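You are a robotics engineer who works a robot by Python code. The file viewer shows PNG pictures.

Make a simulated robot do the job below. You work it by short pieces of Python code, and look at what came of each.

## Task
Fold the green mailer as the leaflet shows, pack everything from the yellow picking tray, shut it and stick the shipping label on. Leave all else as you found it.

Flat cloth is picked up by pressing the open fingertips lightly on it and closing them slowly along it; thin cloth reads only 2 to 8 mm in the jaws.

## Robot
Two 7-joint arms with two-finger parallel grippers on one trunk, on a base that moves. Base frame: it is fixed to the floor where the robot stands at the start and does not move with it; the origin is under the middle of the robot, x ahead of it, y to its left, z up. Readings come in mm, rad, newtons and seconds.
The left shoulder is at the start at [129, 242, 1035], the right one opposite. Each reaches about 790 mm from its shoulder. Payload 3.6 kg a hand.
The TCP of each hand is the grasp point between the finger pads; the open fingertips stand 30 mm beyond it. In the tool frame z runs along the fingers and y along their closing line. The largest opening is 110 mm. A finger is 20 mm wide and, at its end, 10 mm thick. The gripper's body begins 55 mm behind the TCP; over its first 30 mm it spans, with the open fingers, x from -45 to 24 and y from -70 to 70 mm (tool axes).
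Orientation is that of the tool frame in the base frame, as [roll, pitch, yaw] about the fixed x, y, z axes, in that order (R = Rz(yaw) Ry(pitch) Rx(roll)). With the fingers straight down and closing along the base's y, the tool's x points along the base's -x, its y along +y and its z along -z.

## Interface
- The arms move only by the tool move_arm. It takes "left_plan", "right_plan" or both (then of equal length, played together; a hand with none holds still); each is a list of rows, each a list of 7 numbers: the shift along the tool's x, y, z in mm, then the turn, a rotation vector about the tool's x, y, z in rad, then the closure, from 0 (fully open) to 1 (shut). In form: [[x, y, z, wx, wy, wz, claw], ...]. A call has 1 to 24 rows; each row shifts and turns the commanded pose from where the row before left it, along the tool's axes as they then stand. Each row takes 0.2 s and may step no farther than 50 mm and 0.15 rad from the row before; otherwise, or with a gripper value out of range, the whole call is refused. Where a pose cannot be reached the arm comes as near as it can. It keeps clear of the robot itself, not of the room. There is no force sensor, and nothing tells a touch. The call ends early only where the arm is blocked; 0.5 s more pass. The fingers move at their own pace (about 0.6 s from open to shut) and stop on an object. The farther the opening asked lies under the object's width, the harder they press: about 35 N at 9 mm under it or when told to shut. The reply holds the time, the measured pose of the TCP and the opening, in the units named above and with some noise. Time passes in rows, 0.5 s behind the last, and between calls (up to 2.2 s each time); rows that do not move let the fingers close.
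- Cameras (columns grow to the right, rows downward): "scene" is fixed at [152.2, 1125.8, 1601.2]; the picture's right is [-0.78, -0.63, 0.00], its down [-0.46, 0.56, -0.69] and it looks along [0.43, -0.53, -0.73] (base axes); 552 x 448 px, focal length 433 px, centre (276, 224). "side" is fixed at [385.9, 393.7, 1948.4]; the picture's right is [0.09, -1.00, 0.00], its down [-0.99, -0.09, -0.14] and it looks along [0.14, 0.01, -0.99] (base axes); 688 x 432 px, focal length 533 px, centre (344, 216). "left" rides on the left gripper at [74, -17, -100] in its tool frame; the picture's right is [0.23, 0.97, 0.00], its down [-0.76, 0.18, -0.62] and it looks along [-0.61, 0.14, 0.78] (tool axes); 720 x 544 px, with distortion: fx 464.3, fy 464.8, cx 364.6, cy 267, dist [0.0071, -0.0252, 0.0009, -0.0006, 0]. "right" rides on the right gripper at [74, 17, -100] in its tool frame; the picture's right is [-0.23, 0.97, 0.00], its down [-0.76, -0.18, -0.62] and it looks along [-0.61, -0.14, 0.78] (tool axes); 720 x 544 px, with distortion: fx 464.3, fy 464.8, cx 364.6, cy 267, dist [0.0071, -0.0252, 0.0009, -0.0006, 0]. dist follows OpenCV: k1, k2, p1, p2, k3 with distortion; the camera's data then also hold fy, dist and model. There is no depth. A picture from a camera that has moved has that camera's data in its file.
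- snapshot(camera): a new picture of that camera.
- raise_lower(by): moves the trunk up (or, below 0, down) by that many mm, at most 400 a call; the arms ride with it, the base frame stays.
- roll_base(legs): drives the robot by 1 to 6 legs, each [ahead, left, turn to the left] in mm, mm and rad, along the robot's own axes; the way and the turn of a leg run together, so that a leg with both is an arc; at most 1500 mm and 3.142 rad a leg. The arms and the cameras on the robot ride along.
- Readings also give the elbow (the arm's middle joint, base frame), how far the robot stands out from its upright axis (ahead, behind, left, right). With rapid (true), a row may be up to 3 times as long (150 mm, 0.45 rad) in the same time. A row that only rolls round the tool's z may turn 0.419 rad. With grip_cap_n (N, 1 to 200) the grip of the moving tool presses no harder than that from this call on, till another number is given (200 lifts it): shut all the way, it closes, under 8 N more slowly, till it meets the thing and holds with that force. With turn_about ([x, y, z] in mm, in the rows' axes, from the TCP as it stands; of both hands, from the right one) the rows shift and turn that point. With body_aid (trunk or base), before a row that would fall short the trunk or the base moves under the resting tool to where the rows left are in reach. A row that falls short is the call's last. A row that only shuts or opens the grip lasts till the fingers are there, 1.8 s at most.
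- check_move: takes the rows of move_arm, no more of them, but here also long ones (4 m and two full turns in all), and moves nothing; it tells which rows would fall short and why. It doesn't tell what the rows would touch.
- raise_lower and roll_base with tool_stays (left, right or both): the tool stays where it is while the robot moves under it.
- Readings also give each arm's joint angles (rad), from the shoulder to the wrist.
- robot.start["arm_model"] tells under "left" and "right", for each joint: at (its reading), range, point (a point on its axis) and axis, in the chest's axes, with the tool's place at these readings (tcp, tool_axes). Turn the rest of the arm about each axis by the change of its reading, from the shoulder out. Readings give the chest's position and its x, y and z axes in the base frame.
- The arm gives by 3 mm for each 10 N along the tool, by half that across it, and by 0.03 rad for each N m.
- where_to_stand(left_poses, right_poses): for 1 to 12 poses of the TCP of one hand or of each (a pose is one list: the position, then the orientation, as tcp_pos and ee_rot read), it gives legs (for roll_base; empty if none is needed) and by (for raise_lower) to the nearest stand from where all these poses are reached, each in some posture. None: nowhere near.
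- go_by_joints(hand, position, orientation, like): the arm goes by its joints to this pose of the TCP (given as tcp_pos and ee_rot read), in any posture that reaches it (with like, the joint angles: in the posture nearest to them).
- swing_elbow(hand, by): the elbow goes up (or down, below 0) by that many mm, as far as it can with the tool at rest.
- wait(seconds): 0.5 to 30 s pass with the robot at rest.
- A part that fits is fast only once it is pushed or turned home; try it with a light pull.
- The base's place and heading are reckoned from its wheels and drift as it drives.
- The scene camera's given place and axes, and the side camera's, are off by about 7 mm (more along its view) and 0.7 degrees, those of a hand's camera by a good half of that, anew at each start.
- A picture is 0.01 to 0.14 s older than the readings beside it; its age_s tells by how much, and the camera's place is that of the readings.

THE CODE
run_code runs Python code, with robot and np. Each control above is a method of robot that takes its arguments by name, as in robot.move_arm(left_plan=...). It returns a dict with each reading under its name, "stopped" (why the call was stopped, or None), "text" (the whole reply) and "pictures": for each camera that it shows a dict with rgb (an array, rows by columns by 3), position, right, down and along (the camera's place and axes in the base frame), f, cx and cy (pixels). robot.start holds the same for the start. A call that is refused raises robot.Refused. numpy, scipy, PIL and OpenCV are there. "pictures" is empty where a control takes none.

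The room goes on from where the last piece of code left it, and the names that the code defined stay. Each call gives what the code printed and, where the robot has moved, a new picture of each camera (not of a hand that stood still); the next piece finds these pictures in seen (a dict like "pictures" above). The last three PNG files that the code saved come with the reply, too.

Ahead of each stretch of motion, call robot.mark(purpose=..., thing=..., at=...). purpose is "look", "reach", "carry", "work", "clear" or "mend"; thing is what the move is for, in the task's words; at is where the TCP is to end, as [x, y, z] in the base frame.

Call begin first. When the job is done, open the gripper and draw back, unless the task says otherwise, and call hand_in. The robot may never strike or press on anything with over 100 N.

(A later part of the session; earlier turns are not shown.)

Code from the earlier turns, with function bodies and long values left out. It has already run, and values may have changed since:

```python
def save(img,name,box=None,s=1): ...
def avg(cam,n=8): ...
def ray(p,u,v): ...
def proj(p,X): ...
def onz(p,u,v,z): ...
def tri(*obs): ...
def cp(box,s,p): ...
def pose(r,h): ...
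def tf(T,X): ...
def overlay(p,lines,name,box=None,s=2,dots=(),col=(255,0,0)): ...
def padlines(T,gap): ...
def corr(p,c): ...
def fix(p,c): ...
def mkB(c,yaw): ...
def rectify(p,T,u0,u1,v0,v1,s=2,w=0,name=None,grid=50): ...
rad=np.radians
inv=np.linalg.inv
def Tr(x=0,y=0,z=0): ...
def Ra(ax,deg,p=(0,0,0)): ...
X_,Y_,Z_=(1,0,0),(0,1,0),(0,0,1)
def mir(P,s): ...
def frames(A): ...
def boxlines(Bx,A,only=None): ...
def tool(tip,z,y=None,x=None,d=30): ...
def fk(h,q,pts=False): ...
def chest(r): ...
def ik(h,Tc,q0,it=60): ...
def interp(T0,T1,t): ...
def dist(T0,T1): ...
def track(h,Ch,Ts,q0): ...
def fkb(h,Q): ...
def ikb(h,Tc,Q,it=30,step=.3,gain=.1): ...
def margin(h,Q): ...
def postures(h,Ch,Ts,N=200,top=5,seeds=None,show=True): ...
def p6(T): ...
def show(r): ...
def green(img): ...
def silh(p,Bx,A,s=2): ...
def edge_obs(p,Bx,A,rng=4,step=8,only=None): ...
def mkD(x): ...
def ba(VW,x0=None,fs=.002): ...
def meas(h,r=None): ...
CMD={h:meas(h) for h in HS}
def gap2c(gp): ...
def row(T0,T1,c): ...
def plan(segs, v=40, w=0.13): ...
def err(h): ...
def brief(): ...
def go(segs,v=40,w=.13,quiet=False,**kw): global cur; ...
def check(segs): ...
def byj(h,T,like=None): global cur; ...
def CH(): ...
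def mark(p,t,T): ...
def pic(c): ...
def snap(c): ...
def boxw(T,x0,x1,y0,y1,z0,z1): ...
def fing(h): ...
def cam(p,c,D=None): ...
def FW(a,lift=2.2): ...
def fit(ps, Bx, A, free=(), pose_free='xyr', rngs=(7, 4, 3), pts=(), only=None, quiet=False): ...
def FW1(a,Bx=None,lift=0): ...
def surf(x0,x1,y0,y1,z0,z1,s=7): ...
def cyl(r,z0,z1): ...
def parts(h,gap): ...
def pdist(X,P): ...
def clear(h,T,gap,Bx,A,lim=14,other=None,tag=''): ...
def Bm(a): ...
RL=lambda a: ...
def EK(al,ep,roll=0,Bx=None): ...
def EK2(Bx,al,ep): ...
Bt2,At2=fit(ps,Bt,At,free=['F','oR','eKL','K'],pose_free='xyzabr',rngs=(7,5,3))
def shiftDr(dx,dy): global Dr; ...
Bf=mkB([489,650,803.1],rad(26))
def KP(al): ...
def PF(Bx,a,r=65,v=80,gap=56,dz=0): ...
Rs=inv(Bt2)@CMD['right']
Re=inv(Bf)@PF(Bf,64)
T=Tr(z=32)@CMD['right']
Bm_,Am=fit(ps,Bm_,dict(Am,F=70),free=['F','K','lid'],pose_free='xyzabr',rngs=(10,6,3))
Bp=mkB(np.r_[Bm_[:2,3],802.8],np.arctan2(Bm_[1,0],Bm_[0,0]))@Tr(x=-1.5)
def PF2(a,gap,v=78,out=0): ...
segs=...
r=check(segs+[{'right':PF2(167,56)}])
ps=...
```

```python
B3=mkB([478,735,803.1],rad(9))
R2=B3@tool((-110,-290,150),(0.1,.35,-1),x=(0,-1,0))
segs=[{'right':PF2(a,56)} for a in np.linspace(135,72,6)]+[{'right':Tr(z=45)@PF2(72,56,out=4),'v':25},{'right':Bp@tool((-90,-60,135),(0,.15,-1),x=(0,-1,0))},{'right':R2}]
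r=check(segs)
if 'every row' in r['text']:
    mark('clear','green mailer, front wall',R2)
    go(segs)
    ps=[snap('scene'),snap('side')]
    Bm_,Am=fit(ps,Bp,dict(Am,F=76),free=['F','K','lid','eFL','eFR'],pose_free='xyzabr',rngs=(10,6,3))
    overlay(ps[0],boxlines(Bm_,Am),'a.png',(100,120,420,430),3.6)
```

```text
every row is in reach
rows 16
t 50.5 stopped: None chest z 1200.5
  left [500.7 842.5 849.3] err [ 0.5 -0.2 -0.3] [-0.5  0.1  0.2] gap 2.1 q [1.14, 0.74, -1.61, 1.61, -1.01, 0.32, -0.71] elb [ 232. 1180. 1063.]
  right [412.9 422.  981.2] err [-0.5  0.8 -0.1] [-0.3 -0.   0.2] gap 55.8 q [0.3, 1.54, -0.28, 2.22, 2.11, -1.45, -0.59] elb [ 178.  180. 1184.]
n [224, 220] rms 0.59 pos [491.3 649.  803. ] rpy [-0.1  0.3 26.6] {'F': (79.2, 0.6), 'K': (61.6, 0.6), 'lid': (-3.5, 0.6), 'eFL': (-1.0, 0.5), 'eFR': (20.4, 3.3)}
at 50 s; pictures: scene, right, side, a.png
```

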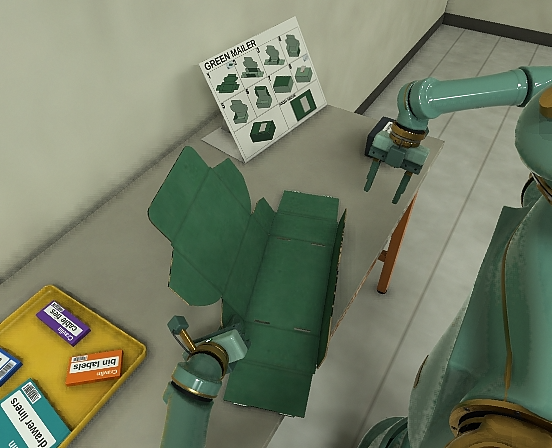

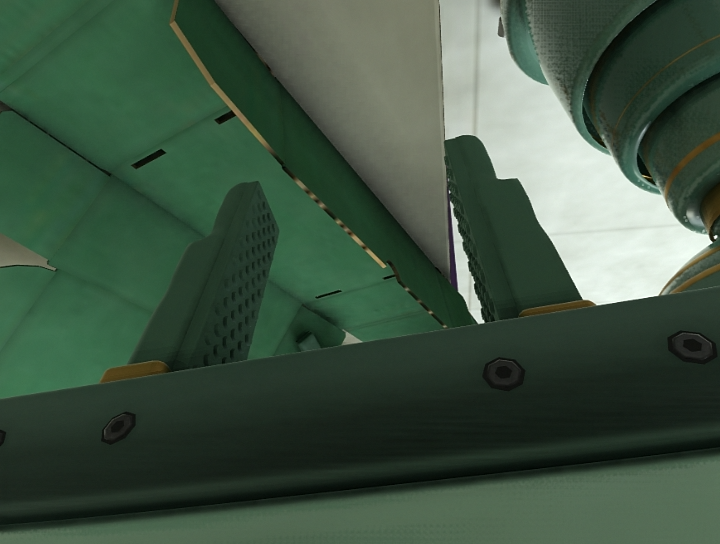

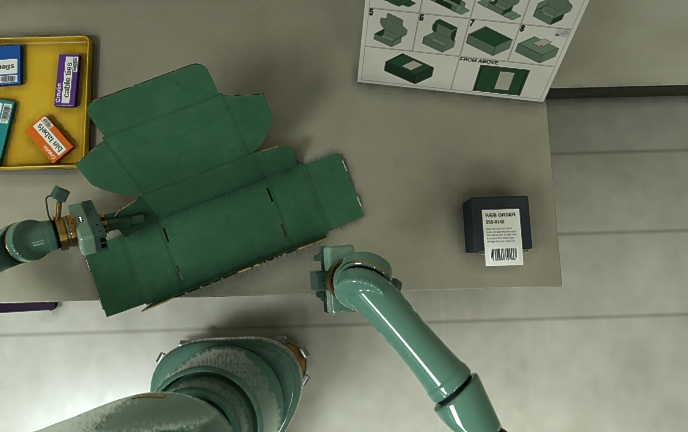

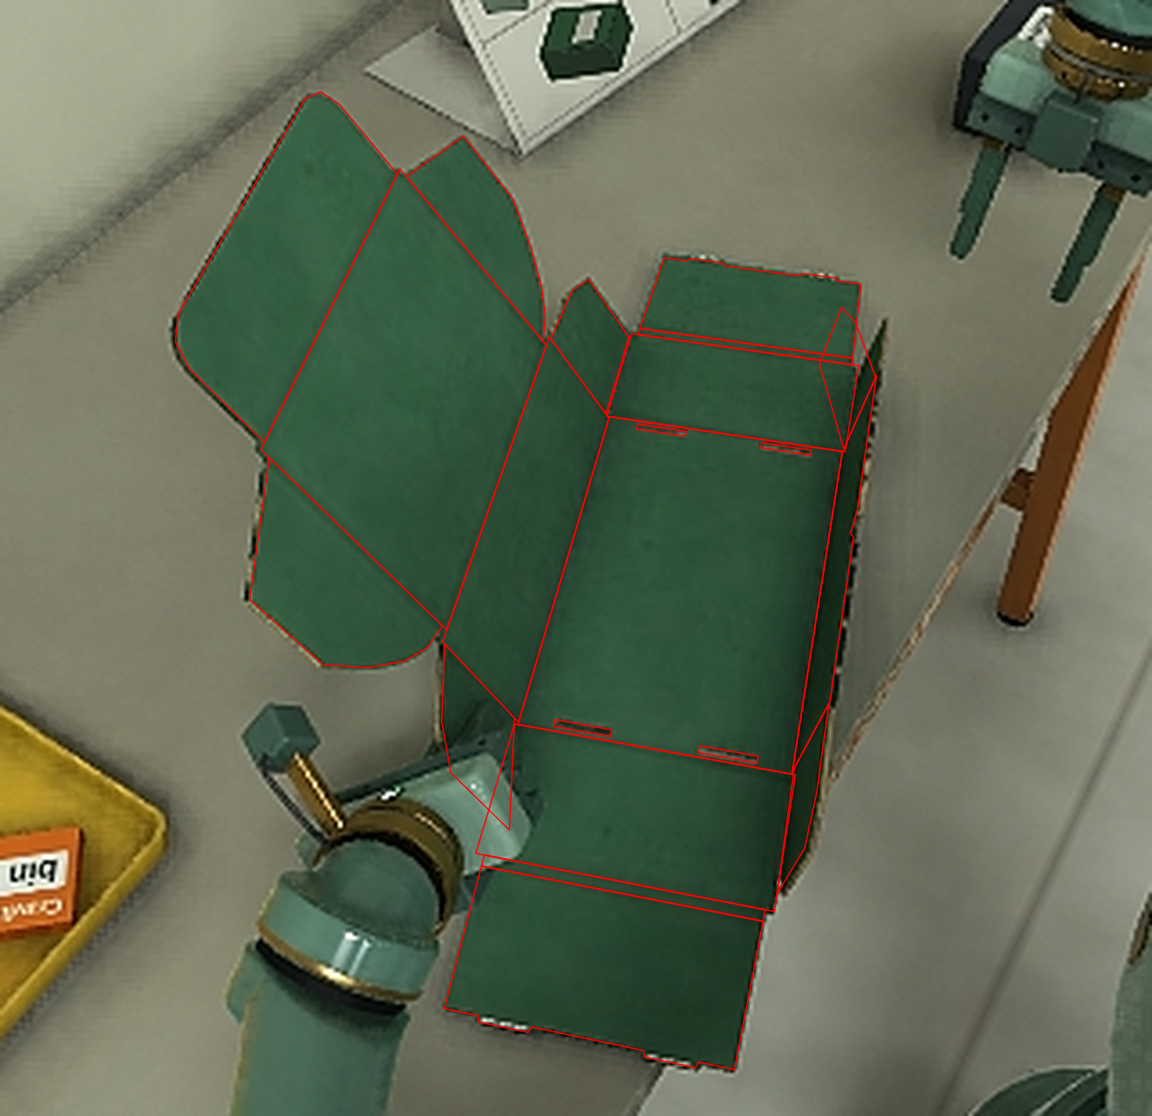

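```python
B3=mkB([476,738,803.1],rad(7.5))
key=[(60,Bf,15),(90,interp(Bf,B3,.15),0),(120,interp(Bf,B3,.7),-13),(142,B3,-22)]
for al in(90,120,142):
    Bx,al,ep=KP(al); clear('left',EK2(Bx,al,ep),3,Bx,{'K':al,'eKL':ep,'F':78},16,tag=(al,ep))
clear('right',CMD['right'],56,B3,{'K':142,'F':78},60)
segs=[{'left':EK2(*KP(a))} for a in np.linspace(60,142,13)[1:]]
r=check(segs)
if 'every row' in r['text']:
    mark('work','green mailer, back wall',segs[-1]['left'])
    go(segs+[{'n':3}])
    ps=[snap('scene'),snap('side')]
    Bm_,Am=fit(ps,B3,{'F':78,'K':142,'lid':3,'eKL':-22},free=['K','lid'],pose_free='xyzabr',rngs=(12,7,3))
    overlay(ps[0],boxlines(Bm_,Am),'a.png',(150,150,480,440),3.6)
```

```text
(90, 0.0) f+/eKL 0, f-/eKL 3
(120, -13.0) f+/eKL 0, f-/eKL 3
(142, -22.0) f+/eKL 0, f+/oL 16, f-/eKL 3
 
every row is in reach
rows 27
t 56.3 stopped: None chest z 1200.5
  left [508.  908.5 848.3] err [-0.8 -1.   1. ] [0.1 0.7 0.1] gap 2.1 q [0.96, 0.75, -1.22, 1.41, -1.27, 0.91, -2.63] elb [ 212. 1180. 1036.]
  right [412.9 422.  981. ] err [-0.5  0.8 -0.3] [-0.1  0.   0.2] gap 55.8 q [0.3, 1.54, -0.29, 2.22, 2.11, -1.45, -0.59] elb [ 178.  180. 1184.]
n [188, 191] rms 0.65 pos [476.4 734.7 804.3] rpy [-0.1  1.1  8.2] {'K': (141.1, 1.5), 'lid': (0.6, 2.1)}
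at 57 s; pictures: scene, left, side, a.png
```

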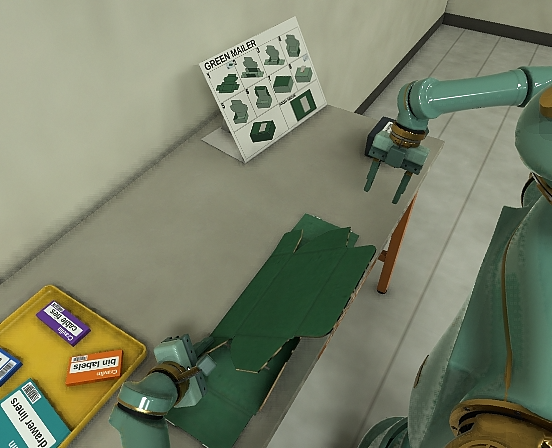

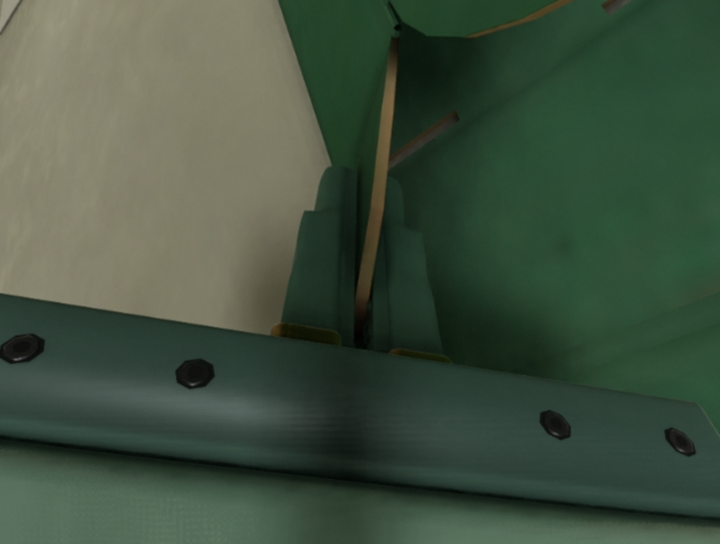

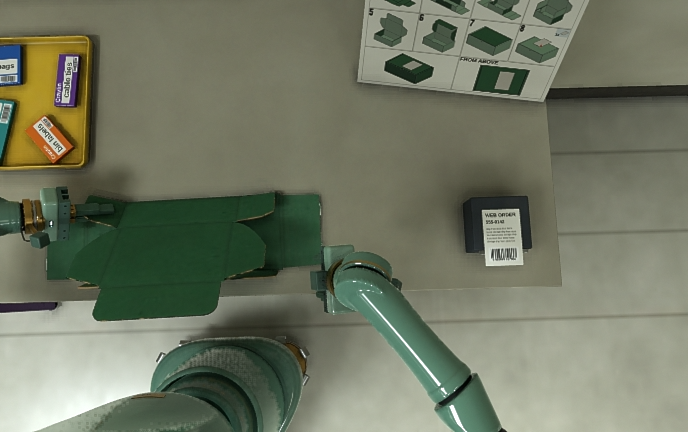

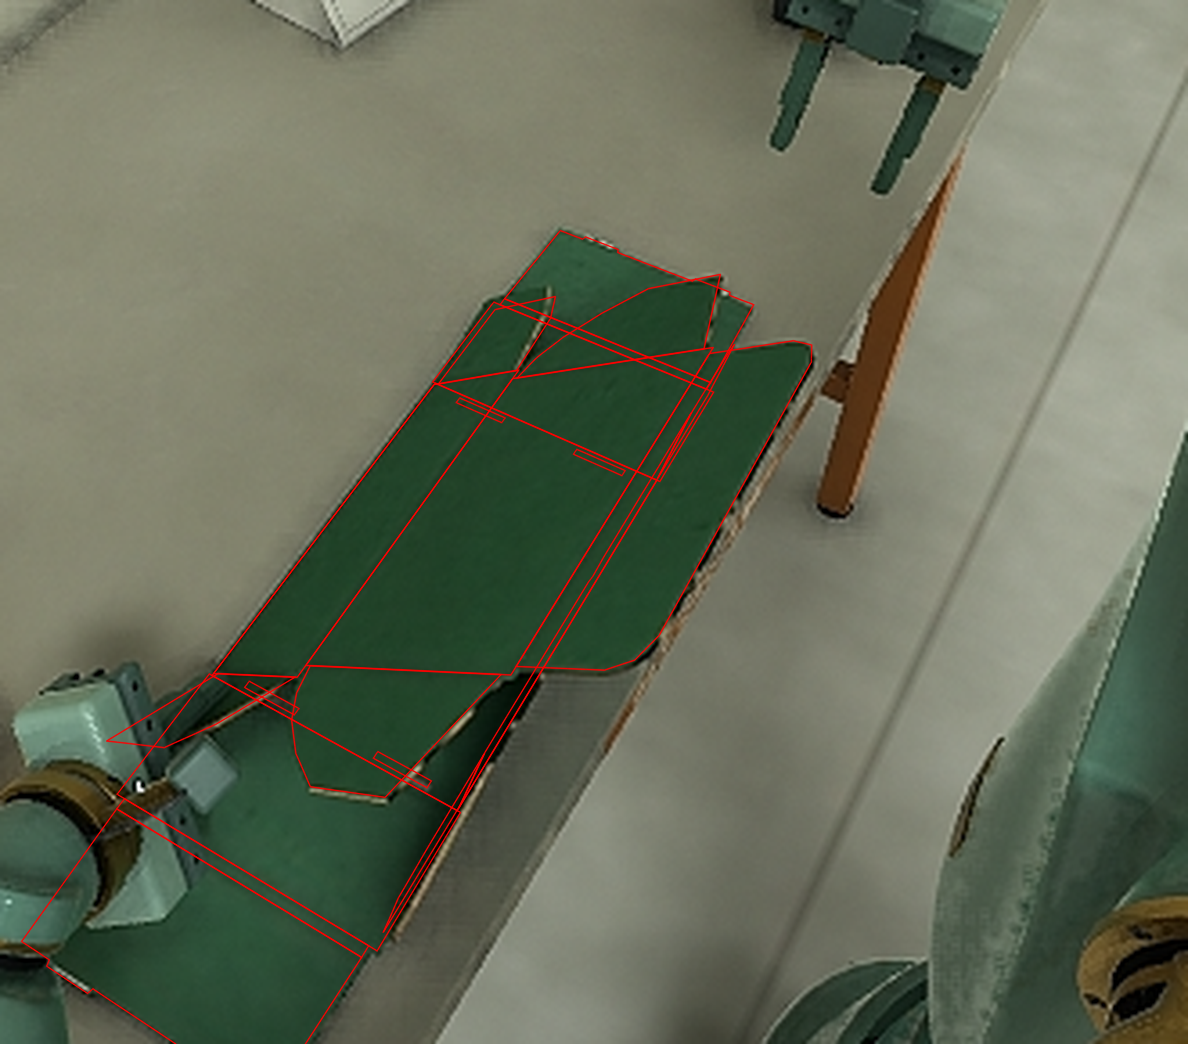

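```python
key=[(80,B3,0),(100,B3,-4),(142,B3,-22),(146,B3,-23.5)]
def HF(Bx,a,v,side,r=22,skew=18):
    # hold on the front wall; side=-1: hand leans to the right with its camera on the right
    s=rad(skew); return Bx@Ra(Y_,a,(-80.5,0,-1.3))@tool((-80.5-r,v,-1.3),(np.cos(s),-side*np.sin(s),0),x=(0,side,0))
B4=mkB([475,736,802.1],rad(8))
Hr=HF(B4,80,-32,-1); preR=Hr@Tr(z=-85)
clear('right',preR,44,B4,{'F':78,'K':80},30); clear('right',Hr,44,B4,{'F':78,'K':80},20)
als=np.linspace(145,80,11)[1:]; R2=CMD['right'].copy()
segs=[{'left':EK2(*KP(145))},{'n':3}]+[dict({'left':EK2(*KP(a))},**({'right':interp(R2,preR,(i-5)/4),'rg':44} if i>5 else {})) for i,a in enumerate(als)]
r=check([s for s in segs if 'left' in s]+[{'right':Hr}])
if 'every row' in r['text']:
    mark('work','green mailer, back wall',segs[-1]['left'])
    go(segs,w=.14)
    ps=[snap('scene'),snap('side')]
    Bm_,Am=fit(ps,B4,{'F':78,'K':80},free=['K','lid','F'],pose_free='xyr',rngs=(10,6,3))
    overlay(ps[0],boxlines(Bm_,Am),'a.png',(130,130,460,440),3.4)
    overlay(snap('right'),boxlines(Bm_,Am),'b.png',None,1.6)
```

```text
f+/F 26
 f+/table 14, f+/F 19, body/F 14
every row is in reach
rows 18
t 60.9 stopped: None chest z 1200.1
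  left [542.1 916.6 850.5] err [-0.9 -1.4  1. ] [-0.1  0.  -0.1] gap 2.4 q [1.11, 0.53, -1.31, 0.87, -1.09, 1.4, -2.03] elb [ 266. 1130. 1045.]
  right [382.6 654.8 930.8] err [0.5 0.  0.6] [-0.3 -0.2 -0.2] gap 44.2 q [0.78, 0.65, -0.92, 2.35, 1.63, -2.06, 0.39] elb [301. 340. 996.]
n [314, 172] rms 0.72 pos [479.4 736.2 802.1] rpy [0. 0. 8.] {'K': (83.5, 0.4), 'lid': (-2.7, 0.5), 'F': (76.8, 0.3)}
at 61 s; pictures: scene, right, left, side, a.png, b.png
```

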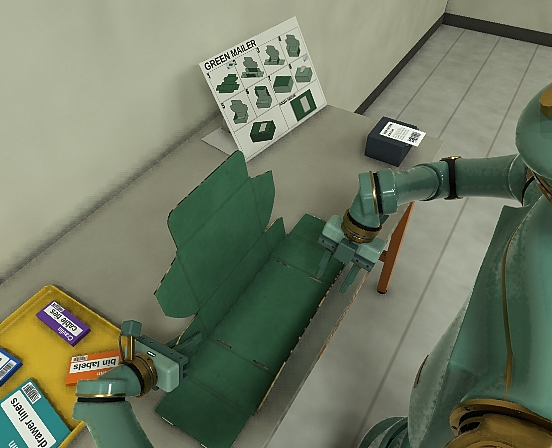

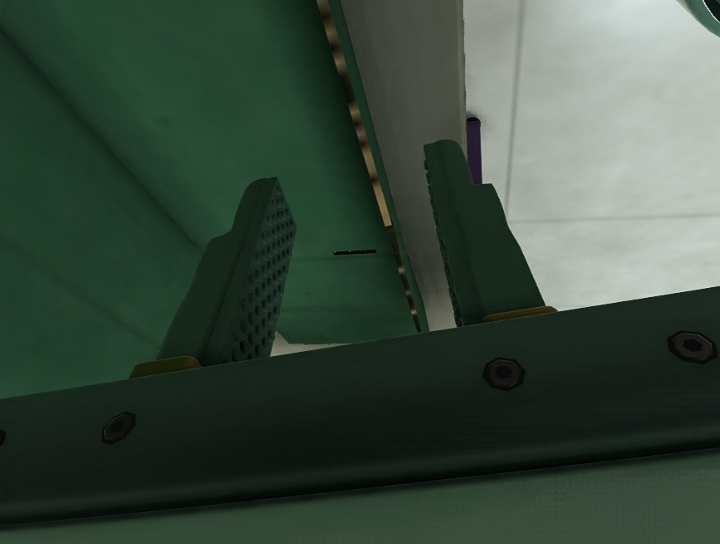

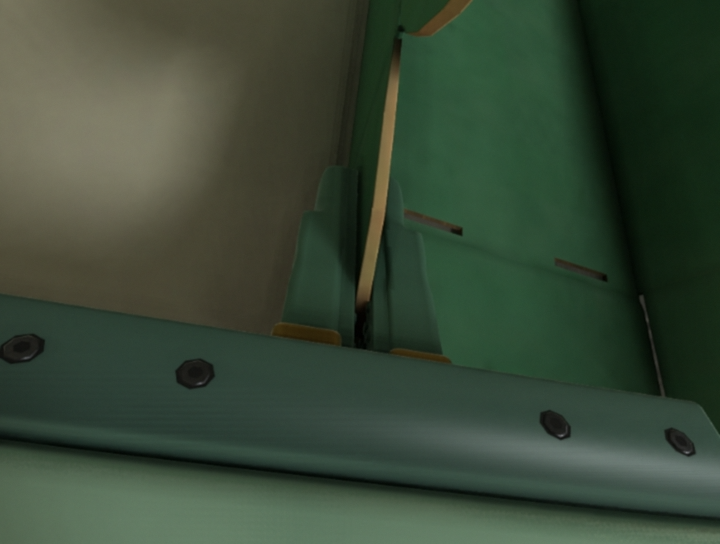

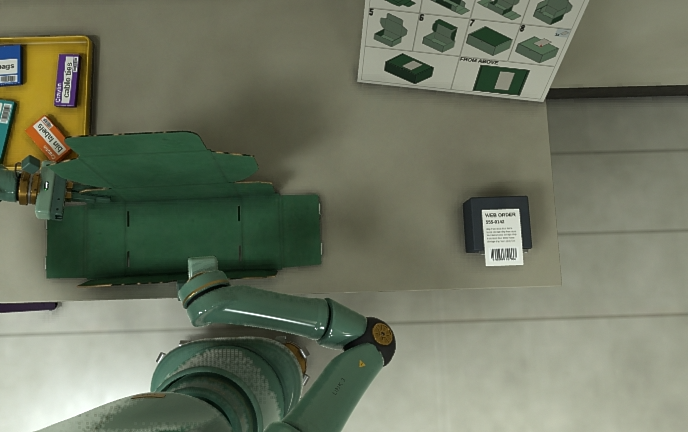

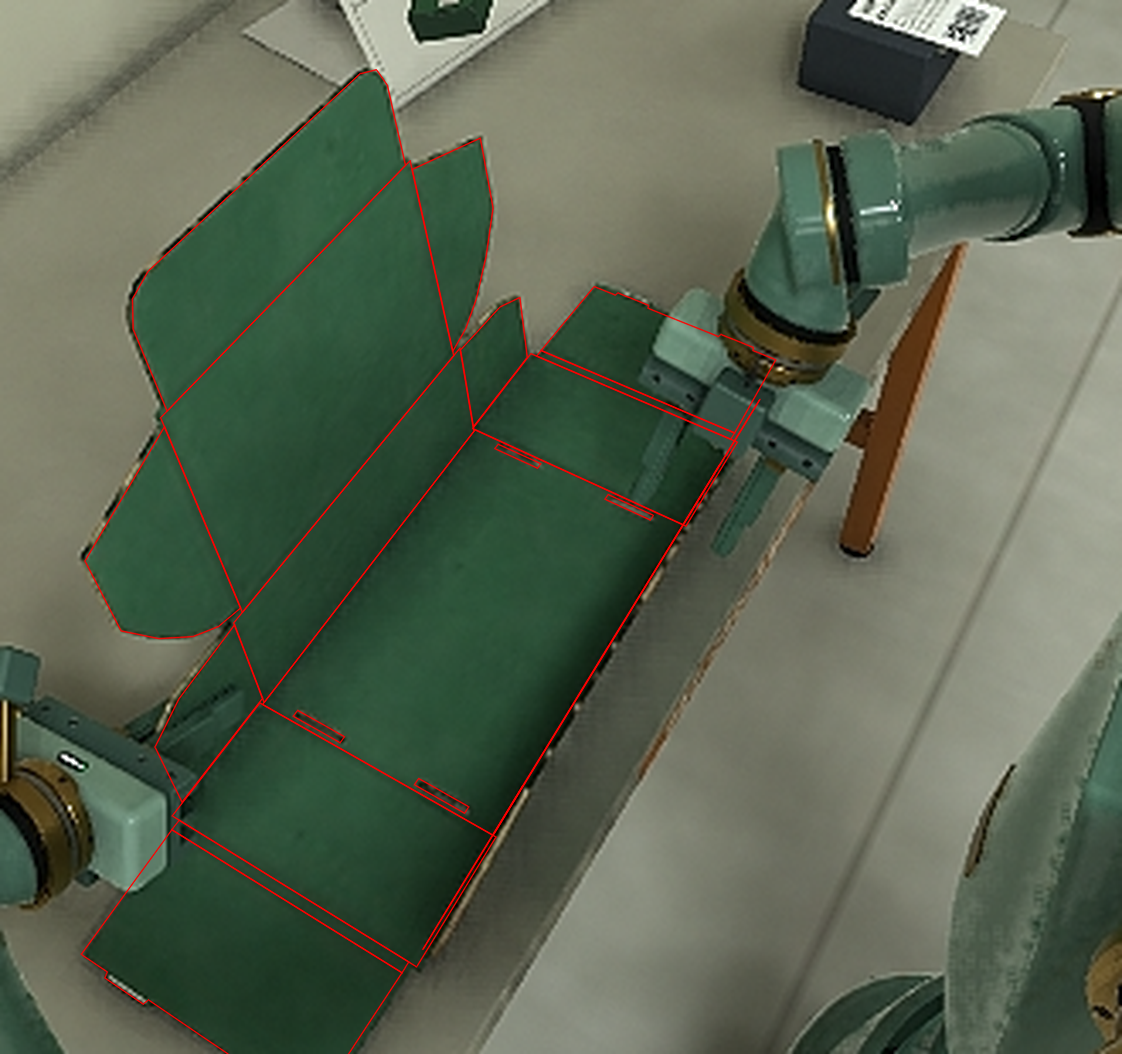

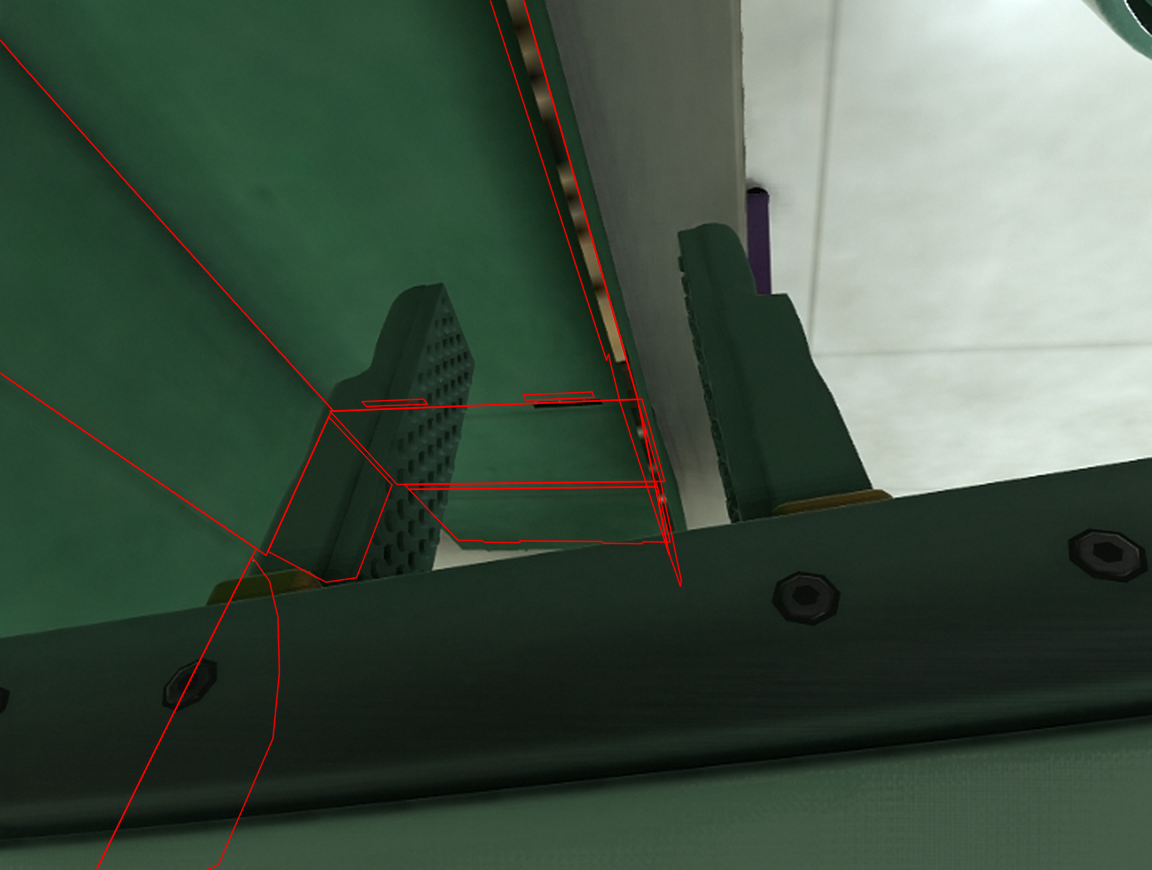

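```python
B4=mkB([478.3,736.2,802.1],rad(8))
Hr=HF(B4,78,-32,-1)
mark('reach','green mailer, front wall',Hr)
go([{'right':Hr@Tr(z=-50),'v':35},{'right':Hr,'v':25},{'rg':0}])
mark('clear','green mailer, back ear',CMD['left'])
go([{'lg':36,'left':CMD['left']@Tr(z=-30),'n':2}])
ps=[snap('scene'),snap('side')]
Bm_,Am=fit(ps,B4,{'F':78,'K':80},free=['K','lid','F'],pose_free='xyr',rngs=(10,6,3))
overlay(ps[0],boxlines(Bm_,Am),'a.png',(130,130,460,440),3.4)
overlay(snap('left'),boxlines(Bm_,Am),'b.png',None,1.6)
```

```text
rows 5
t 63.7 stopped: None chest z 1200.4
  left [542.4 919.  850.8] err [-0.7  1.   1.3] [-0.1 -0.2  0.1] gap 2.4 q [1.11, 0.52, -1.31, 0.86, -1.09, 1.41, -2.03] elb [ 270. 1128. 1042.]
  right [394.4 681.7 848.7] err [ 0.4 -0.9 -1.5] [-0.2  0.3  0.3] gap 2.8 q [0.59, 0.54, -0.94, 2.15, 1.27, -1.86, 0.11] elb [261. 367. 957.]
rows 2
t 64.5 stopped: None chest z 1200.4
  left [541.5 945.4 864.1] err [-0.3  0.2  2.1] [-0.1 -0.2  0.2] gap 36.4 q [1.13, 0.58, -1.31, 0.88, -1.1, 1.46, -2.05] elb [ 262. 1142. 1052.]
  right [394.6 681.9 849.2] err [ 0.6 -0.7 -1. ] [-0.3  0.1  0.1] gap 2.8 q [0.59, 0.54, -0.94, 2.15, 1.26, -1.86, 0.11] elb [261. 367. 957.]
n [244, 180] rms 0.94 pos [482.  737.9 802.1] rpy [0. 0. 8.] {'K': (73.9, 0.5), 'lid': (-3.9, 0.6), 'F': (77.7, 0.3)}
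at 65 s; pictures: scene, right, left, side, a.png, b.png
```

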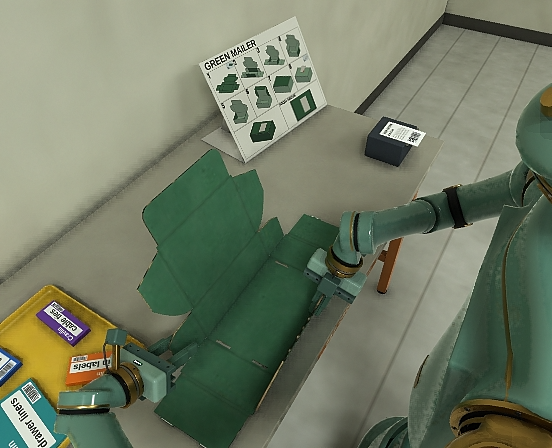

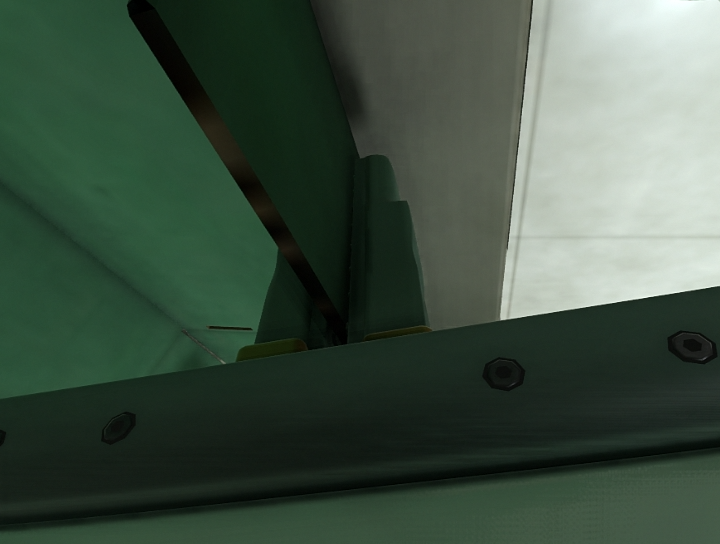

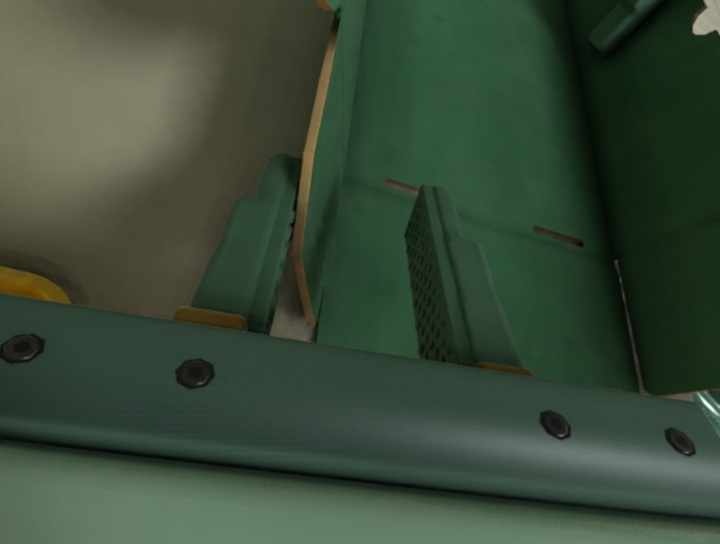

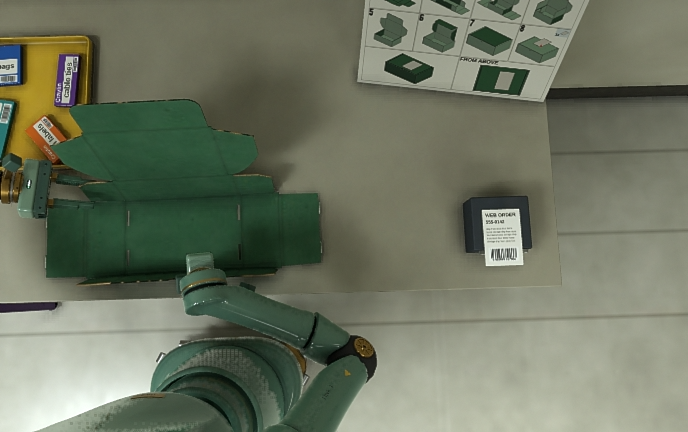

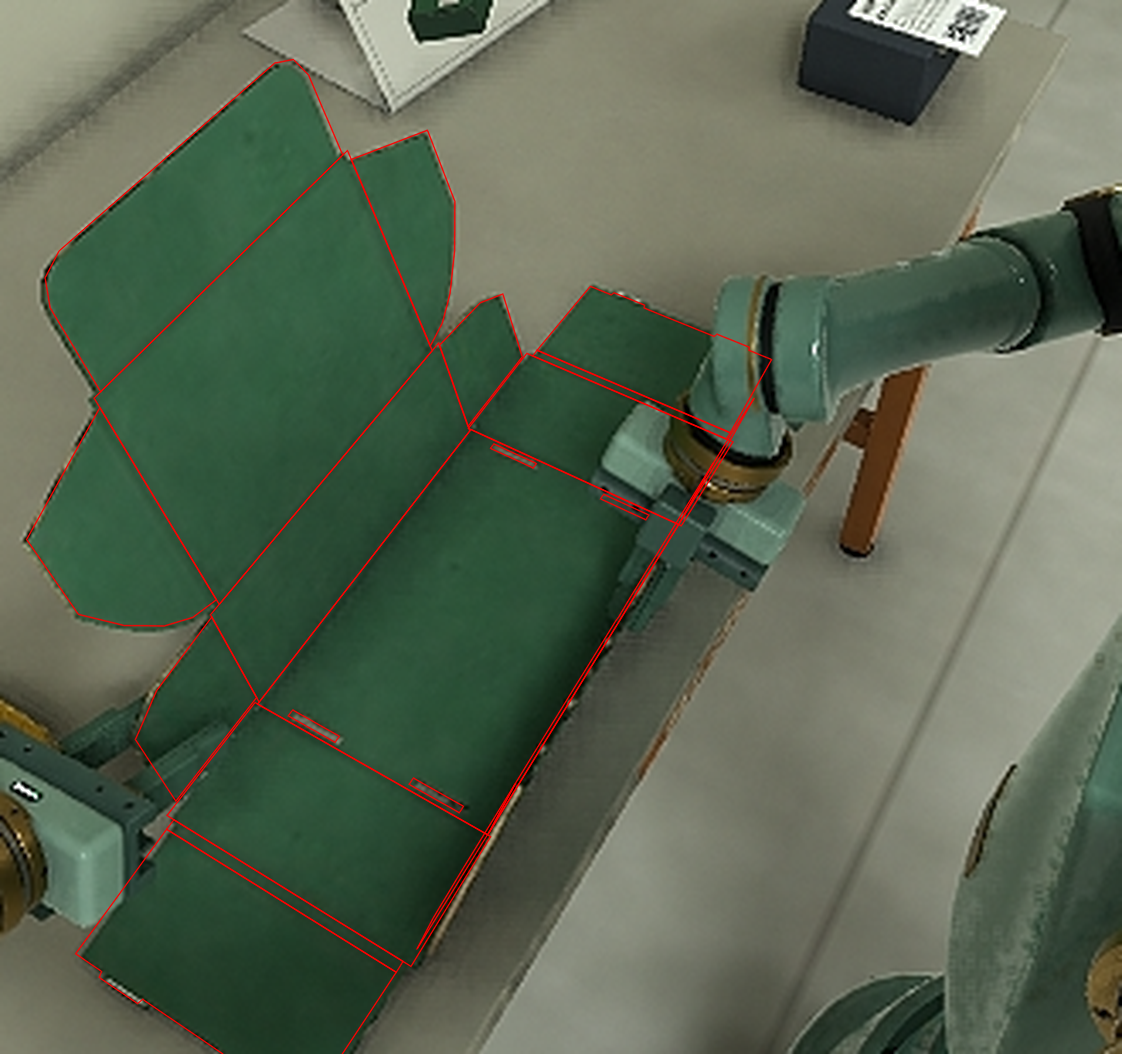

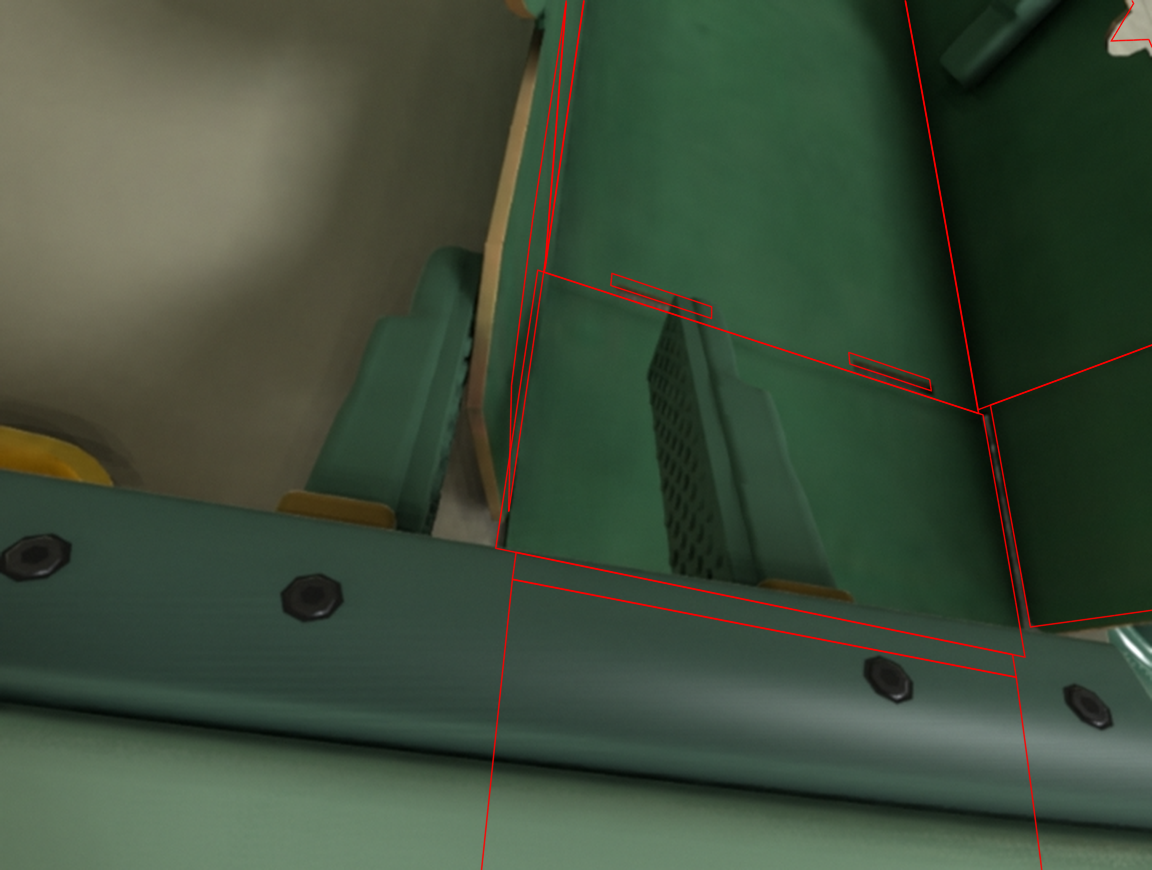

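```python
B5=mkB([480.5,737.5,802.1],rad(8))
def earpose(Bx,name,wall,eps,Rb,corners,rw=29,re=50):
    # put the fingertip corner that leads along the ear's inner normal on the ear's outer face
    s=1 if name[2]=='L' else -1; k=1 if name[1]=='K' else -1
    F=frames({name[1]:wall,name:eps})[name]; P=tf(F,[k*(80.5+rw),s*(122+re),-2.7]); n=F[:3,2]
    C=np.array(corners,float)@Rb.T; wgt=np.exp((C@n)/1.5); wgt/=wgt.sum(); c=wgt@C; c=c+n*((C@n).max()-c@n)
    T=np.eye(4); T[:3,:3]=Rb; T[:3,3]=P-c; return Bx@T
Rb=(inv(B5)@CMD['left'])[:3,:3]; print(Rb.round(2).tolist())
ys=-1 if Rb[0,1]<0 else 1   # sign of tool y for the rear finger
cor=[(x_,ys*y_,z_) for x_ in(-10,10) for y_,z_ in((18,30),(24,30),(27.5,26))]
EP=lambda ep,wall=80: earpose(B5,'eKL',wall,ep,Rb,cor)
print(dist(CMD['left'],EP(0,73)))
for ep in(0,45,90,136): clear('left',EP(ep),36,B5,{'K':80,'F':78,'eKL':ep,'lid':-3},15,other=(CMD['right'],3),tag=ep)
segs=[{'left':EP(10,76)}]+[{'left':EP(ep,82)} for ep in np.linspace(25,136,8)]
r=check(segs)
if 'every row' in r['text']:
    mark('work','green mailer, back left ear',segs[-1]['left'])
    go(segs+[{'n':1}])
    overlay(snap('left'),boxlines(B5,{'K':80,'F':78,'eKL':136,'lid':-3}),'b.png',None,1.6)
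    ps=[snap('scene'),snap('side')]
    Bm_,Am=fit(ps,B5,{'F':78,'K':76,'eKL':136,'lid':-3},free=['K','lid'],pose_free='xyr',rngs=(12,6,3))
    overlay(ps[0],boxlines(Bm_,Am),'a.png',(130,130,460,440),3.4)
```

```text
[[0.15, -0.98, -0.08], [-0.42, 0.01, -0.91], [0.89, 0.17, -0.42]]
(np.float64(27.46569458113445), np.float64(4.410144007757704e-17))
0 f-/eKL 3, hands 228
45 f-/eKL 3, hands 202
90 f+/eKL 14, f-/eKL 3, hands 163
136 f-/eKL 0, hands 133
every row is in reach
rows 10
t 66.7 stopped: None chest z 1200.5
  left [485.1 857.7 844.4] err [-2.4  0.3  1. ] [-0.1 -0.   0.1] gap 36.3 q [1.0, 0.64, -1.33, 1.3, -1.07, 1.05, -1.76] elb [ 232. 1155. 1029.]
  right [394.8 681.4 849.1] err [ 0.8 -1.2 -1.1] [-0.3  0.2 -0.2] gap 2.8 q [0.59, 0.54, -0.94, 2.15, 1.26, -1.86, 0.12] elb [261. 367. 957.]
n [212, 198] rms 1.02 pos [482.  736.5 802.1] rpy [0.  0.  7.3] {'K': (78.3, 0.5), 'lid': (-0.9, 0.7)}
at 67 s; pictures: scene, left, side, b.png, a.png
```

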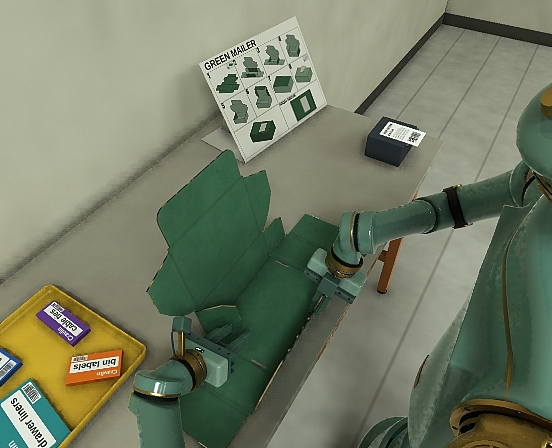

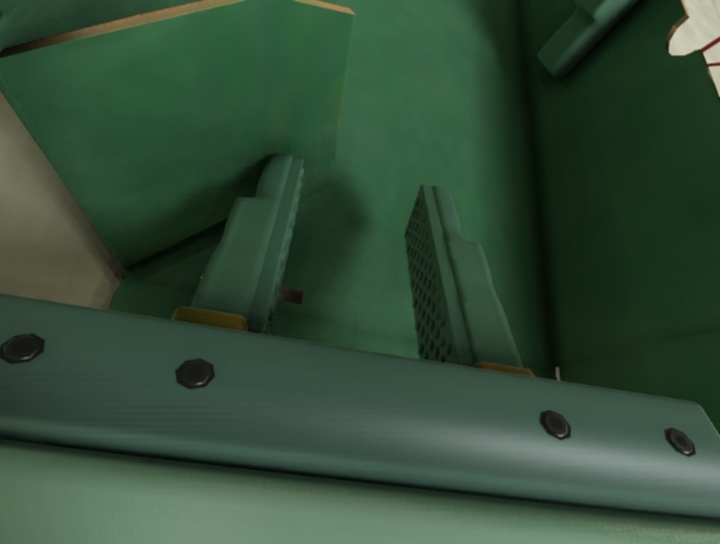

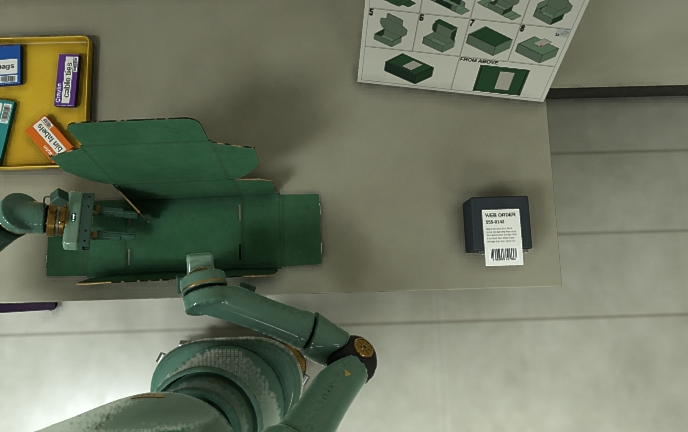

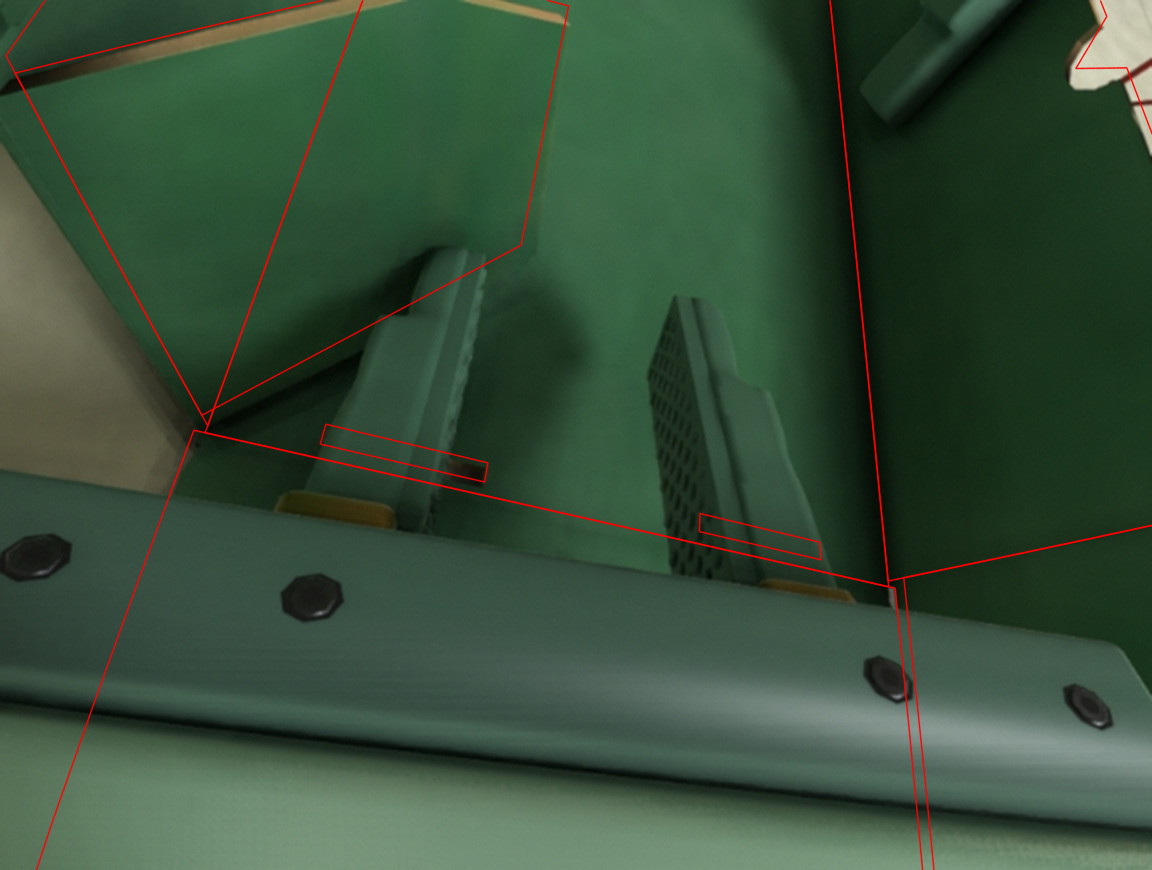

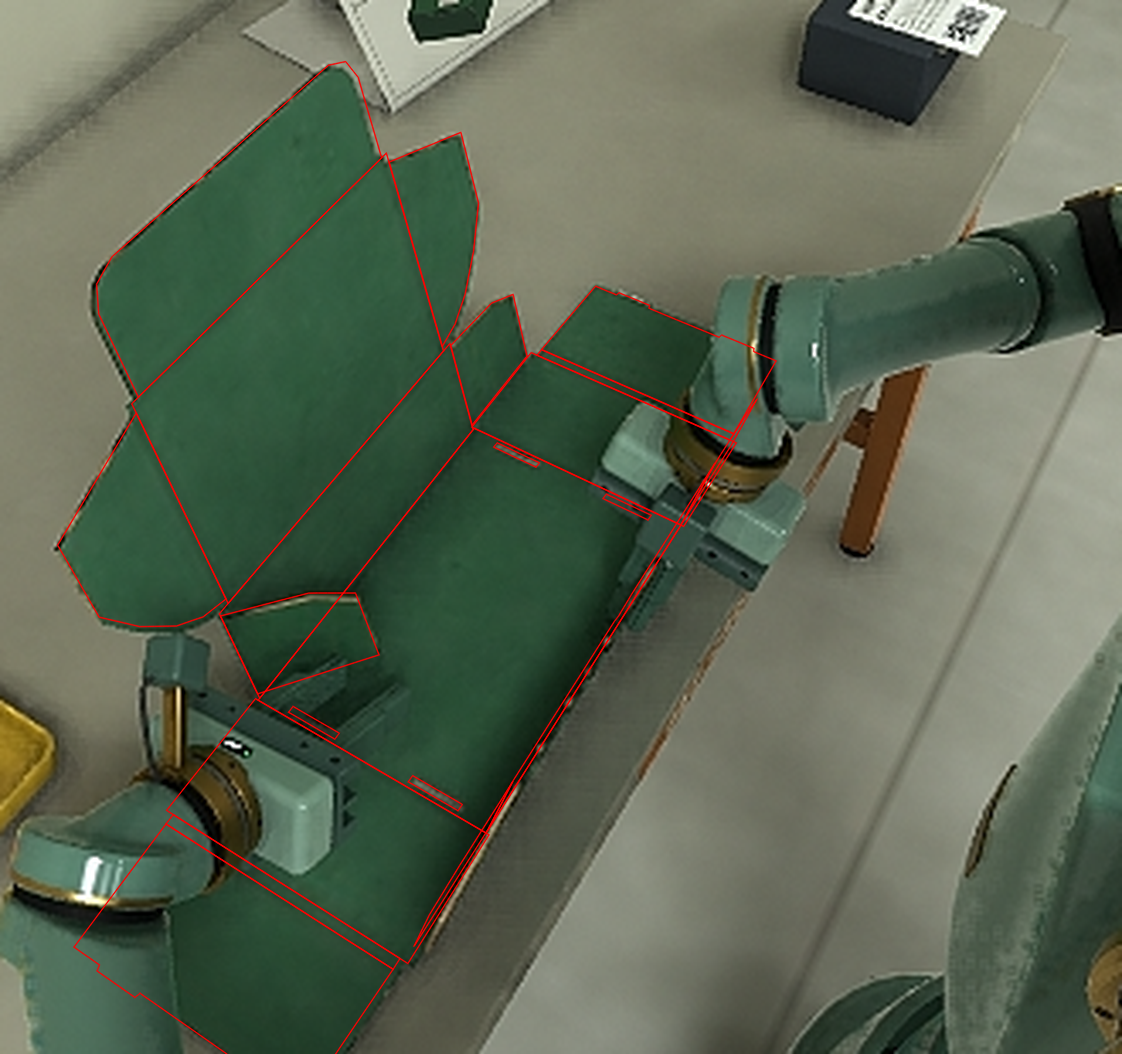

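```python
RbF=np.diag([-1,1,1])@Rb@np.diag([1,-1,1]); RbF=interp(tool((0,0,0),RbF[:,2],x=RbF[:,0]),tool((0,0,0),Rb[:,2],x=Rb[:,0]),.25)[:3,:3]
corC=[(x_,s_*y_,z_) for x_ in(-10,10) for s_ in(1,-1) for y_,z_ in((6,30),(9.5,26))]
EF=lambda ep: earpose(B5,'eFL',78,ep,RbF,corC,rw=30,re=52)
P0=B5@Tr(x=-7)@inv(B5)@EF(0)
segs=[{'left':EP(ep,82)} for ep in(122,108,94,80,66,52)]+[{'left':B5@Tr(x=60,y=42,z=12)@inv(B5)@P0,'lg':0,'v':35},{'left':B5@Tr(x=-3,y=42,z=12)@inv(B5)@P0,'v':32}]
A_={'K':75,'F':78,'eKL':70,'lid':-3}
for s_ in segs[-2:]: clear('left',s_['left'],0,B5,A_,15)
clear('left',P0,0,B5,A_,15)
for ep in(45,90,136): clear('left',EF(ep),0,B5,dict(A_,eFL=ep),15,other=(CMD['right'],3),tag=ep)
r=check(segs+[{'left':P0}]+[{'left':EF(ep)} for ep in(45,90,136)])
if 'every row' in r['text']:
    mark('reach','green mailer, front left ear',P0)
    go(segs)
    ps=[snap('scene'),snap('side')]
    Bm_,Am=fit(ps,B5,{'F':78,'K':72,'eKL':70,'lid':-3},free=['K','lid'],pose_free='xyr',rngs=(12,6,3))
    overlay(ps[0],boxlines(Bm_,Am),'a.png',(130,130,460,440),3.4)
    overlay(ps[1],boxlines(Bm_,Am),'b.png',(30,80,340,310),4)
```

```text
f+/table 13, f-/table 14, f-/eFL 3
45 f+/eFL 7, f-/eFL 0, hands 183
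90 f+/eFL 3, f-/eFL 3, hands 152
136 f+/eFL 0, f-/eFL 7, hands 111
every row is in reach
rows 11
t 69.6 stopped: None chest z 1199.5
  left [335.8 962.1 847.3] err [-2.2 -0.2 -0. ] [-0.1 -0.1  0.4] gap 0.0 q [0.62, 1.2, -1.19, 1.85, -0.87, 0.82, -2.16] elb [  86. 1254. 1081.]
  right [394.7 681.7 849.1] err [ 0.7 -0.9 -1.1] [-0.3  0.2  0. ] gap 2.8 q [0.59, 0.54, -0.94, 2.15, 1.26, -1.86, 0.12] elb [264. 362. 952.]
n [260, 201] rms 1.07 pos [481.2 736.5 802.1] rpy [0.  0.  7.8] {'K': (63.1, 0.5), 'lid': (-3.4, 0.8)}
at 70 s; pictures: scene, left, side, a.png, b.png
```

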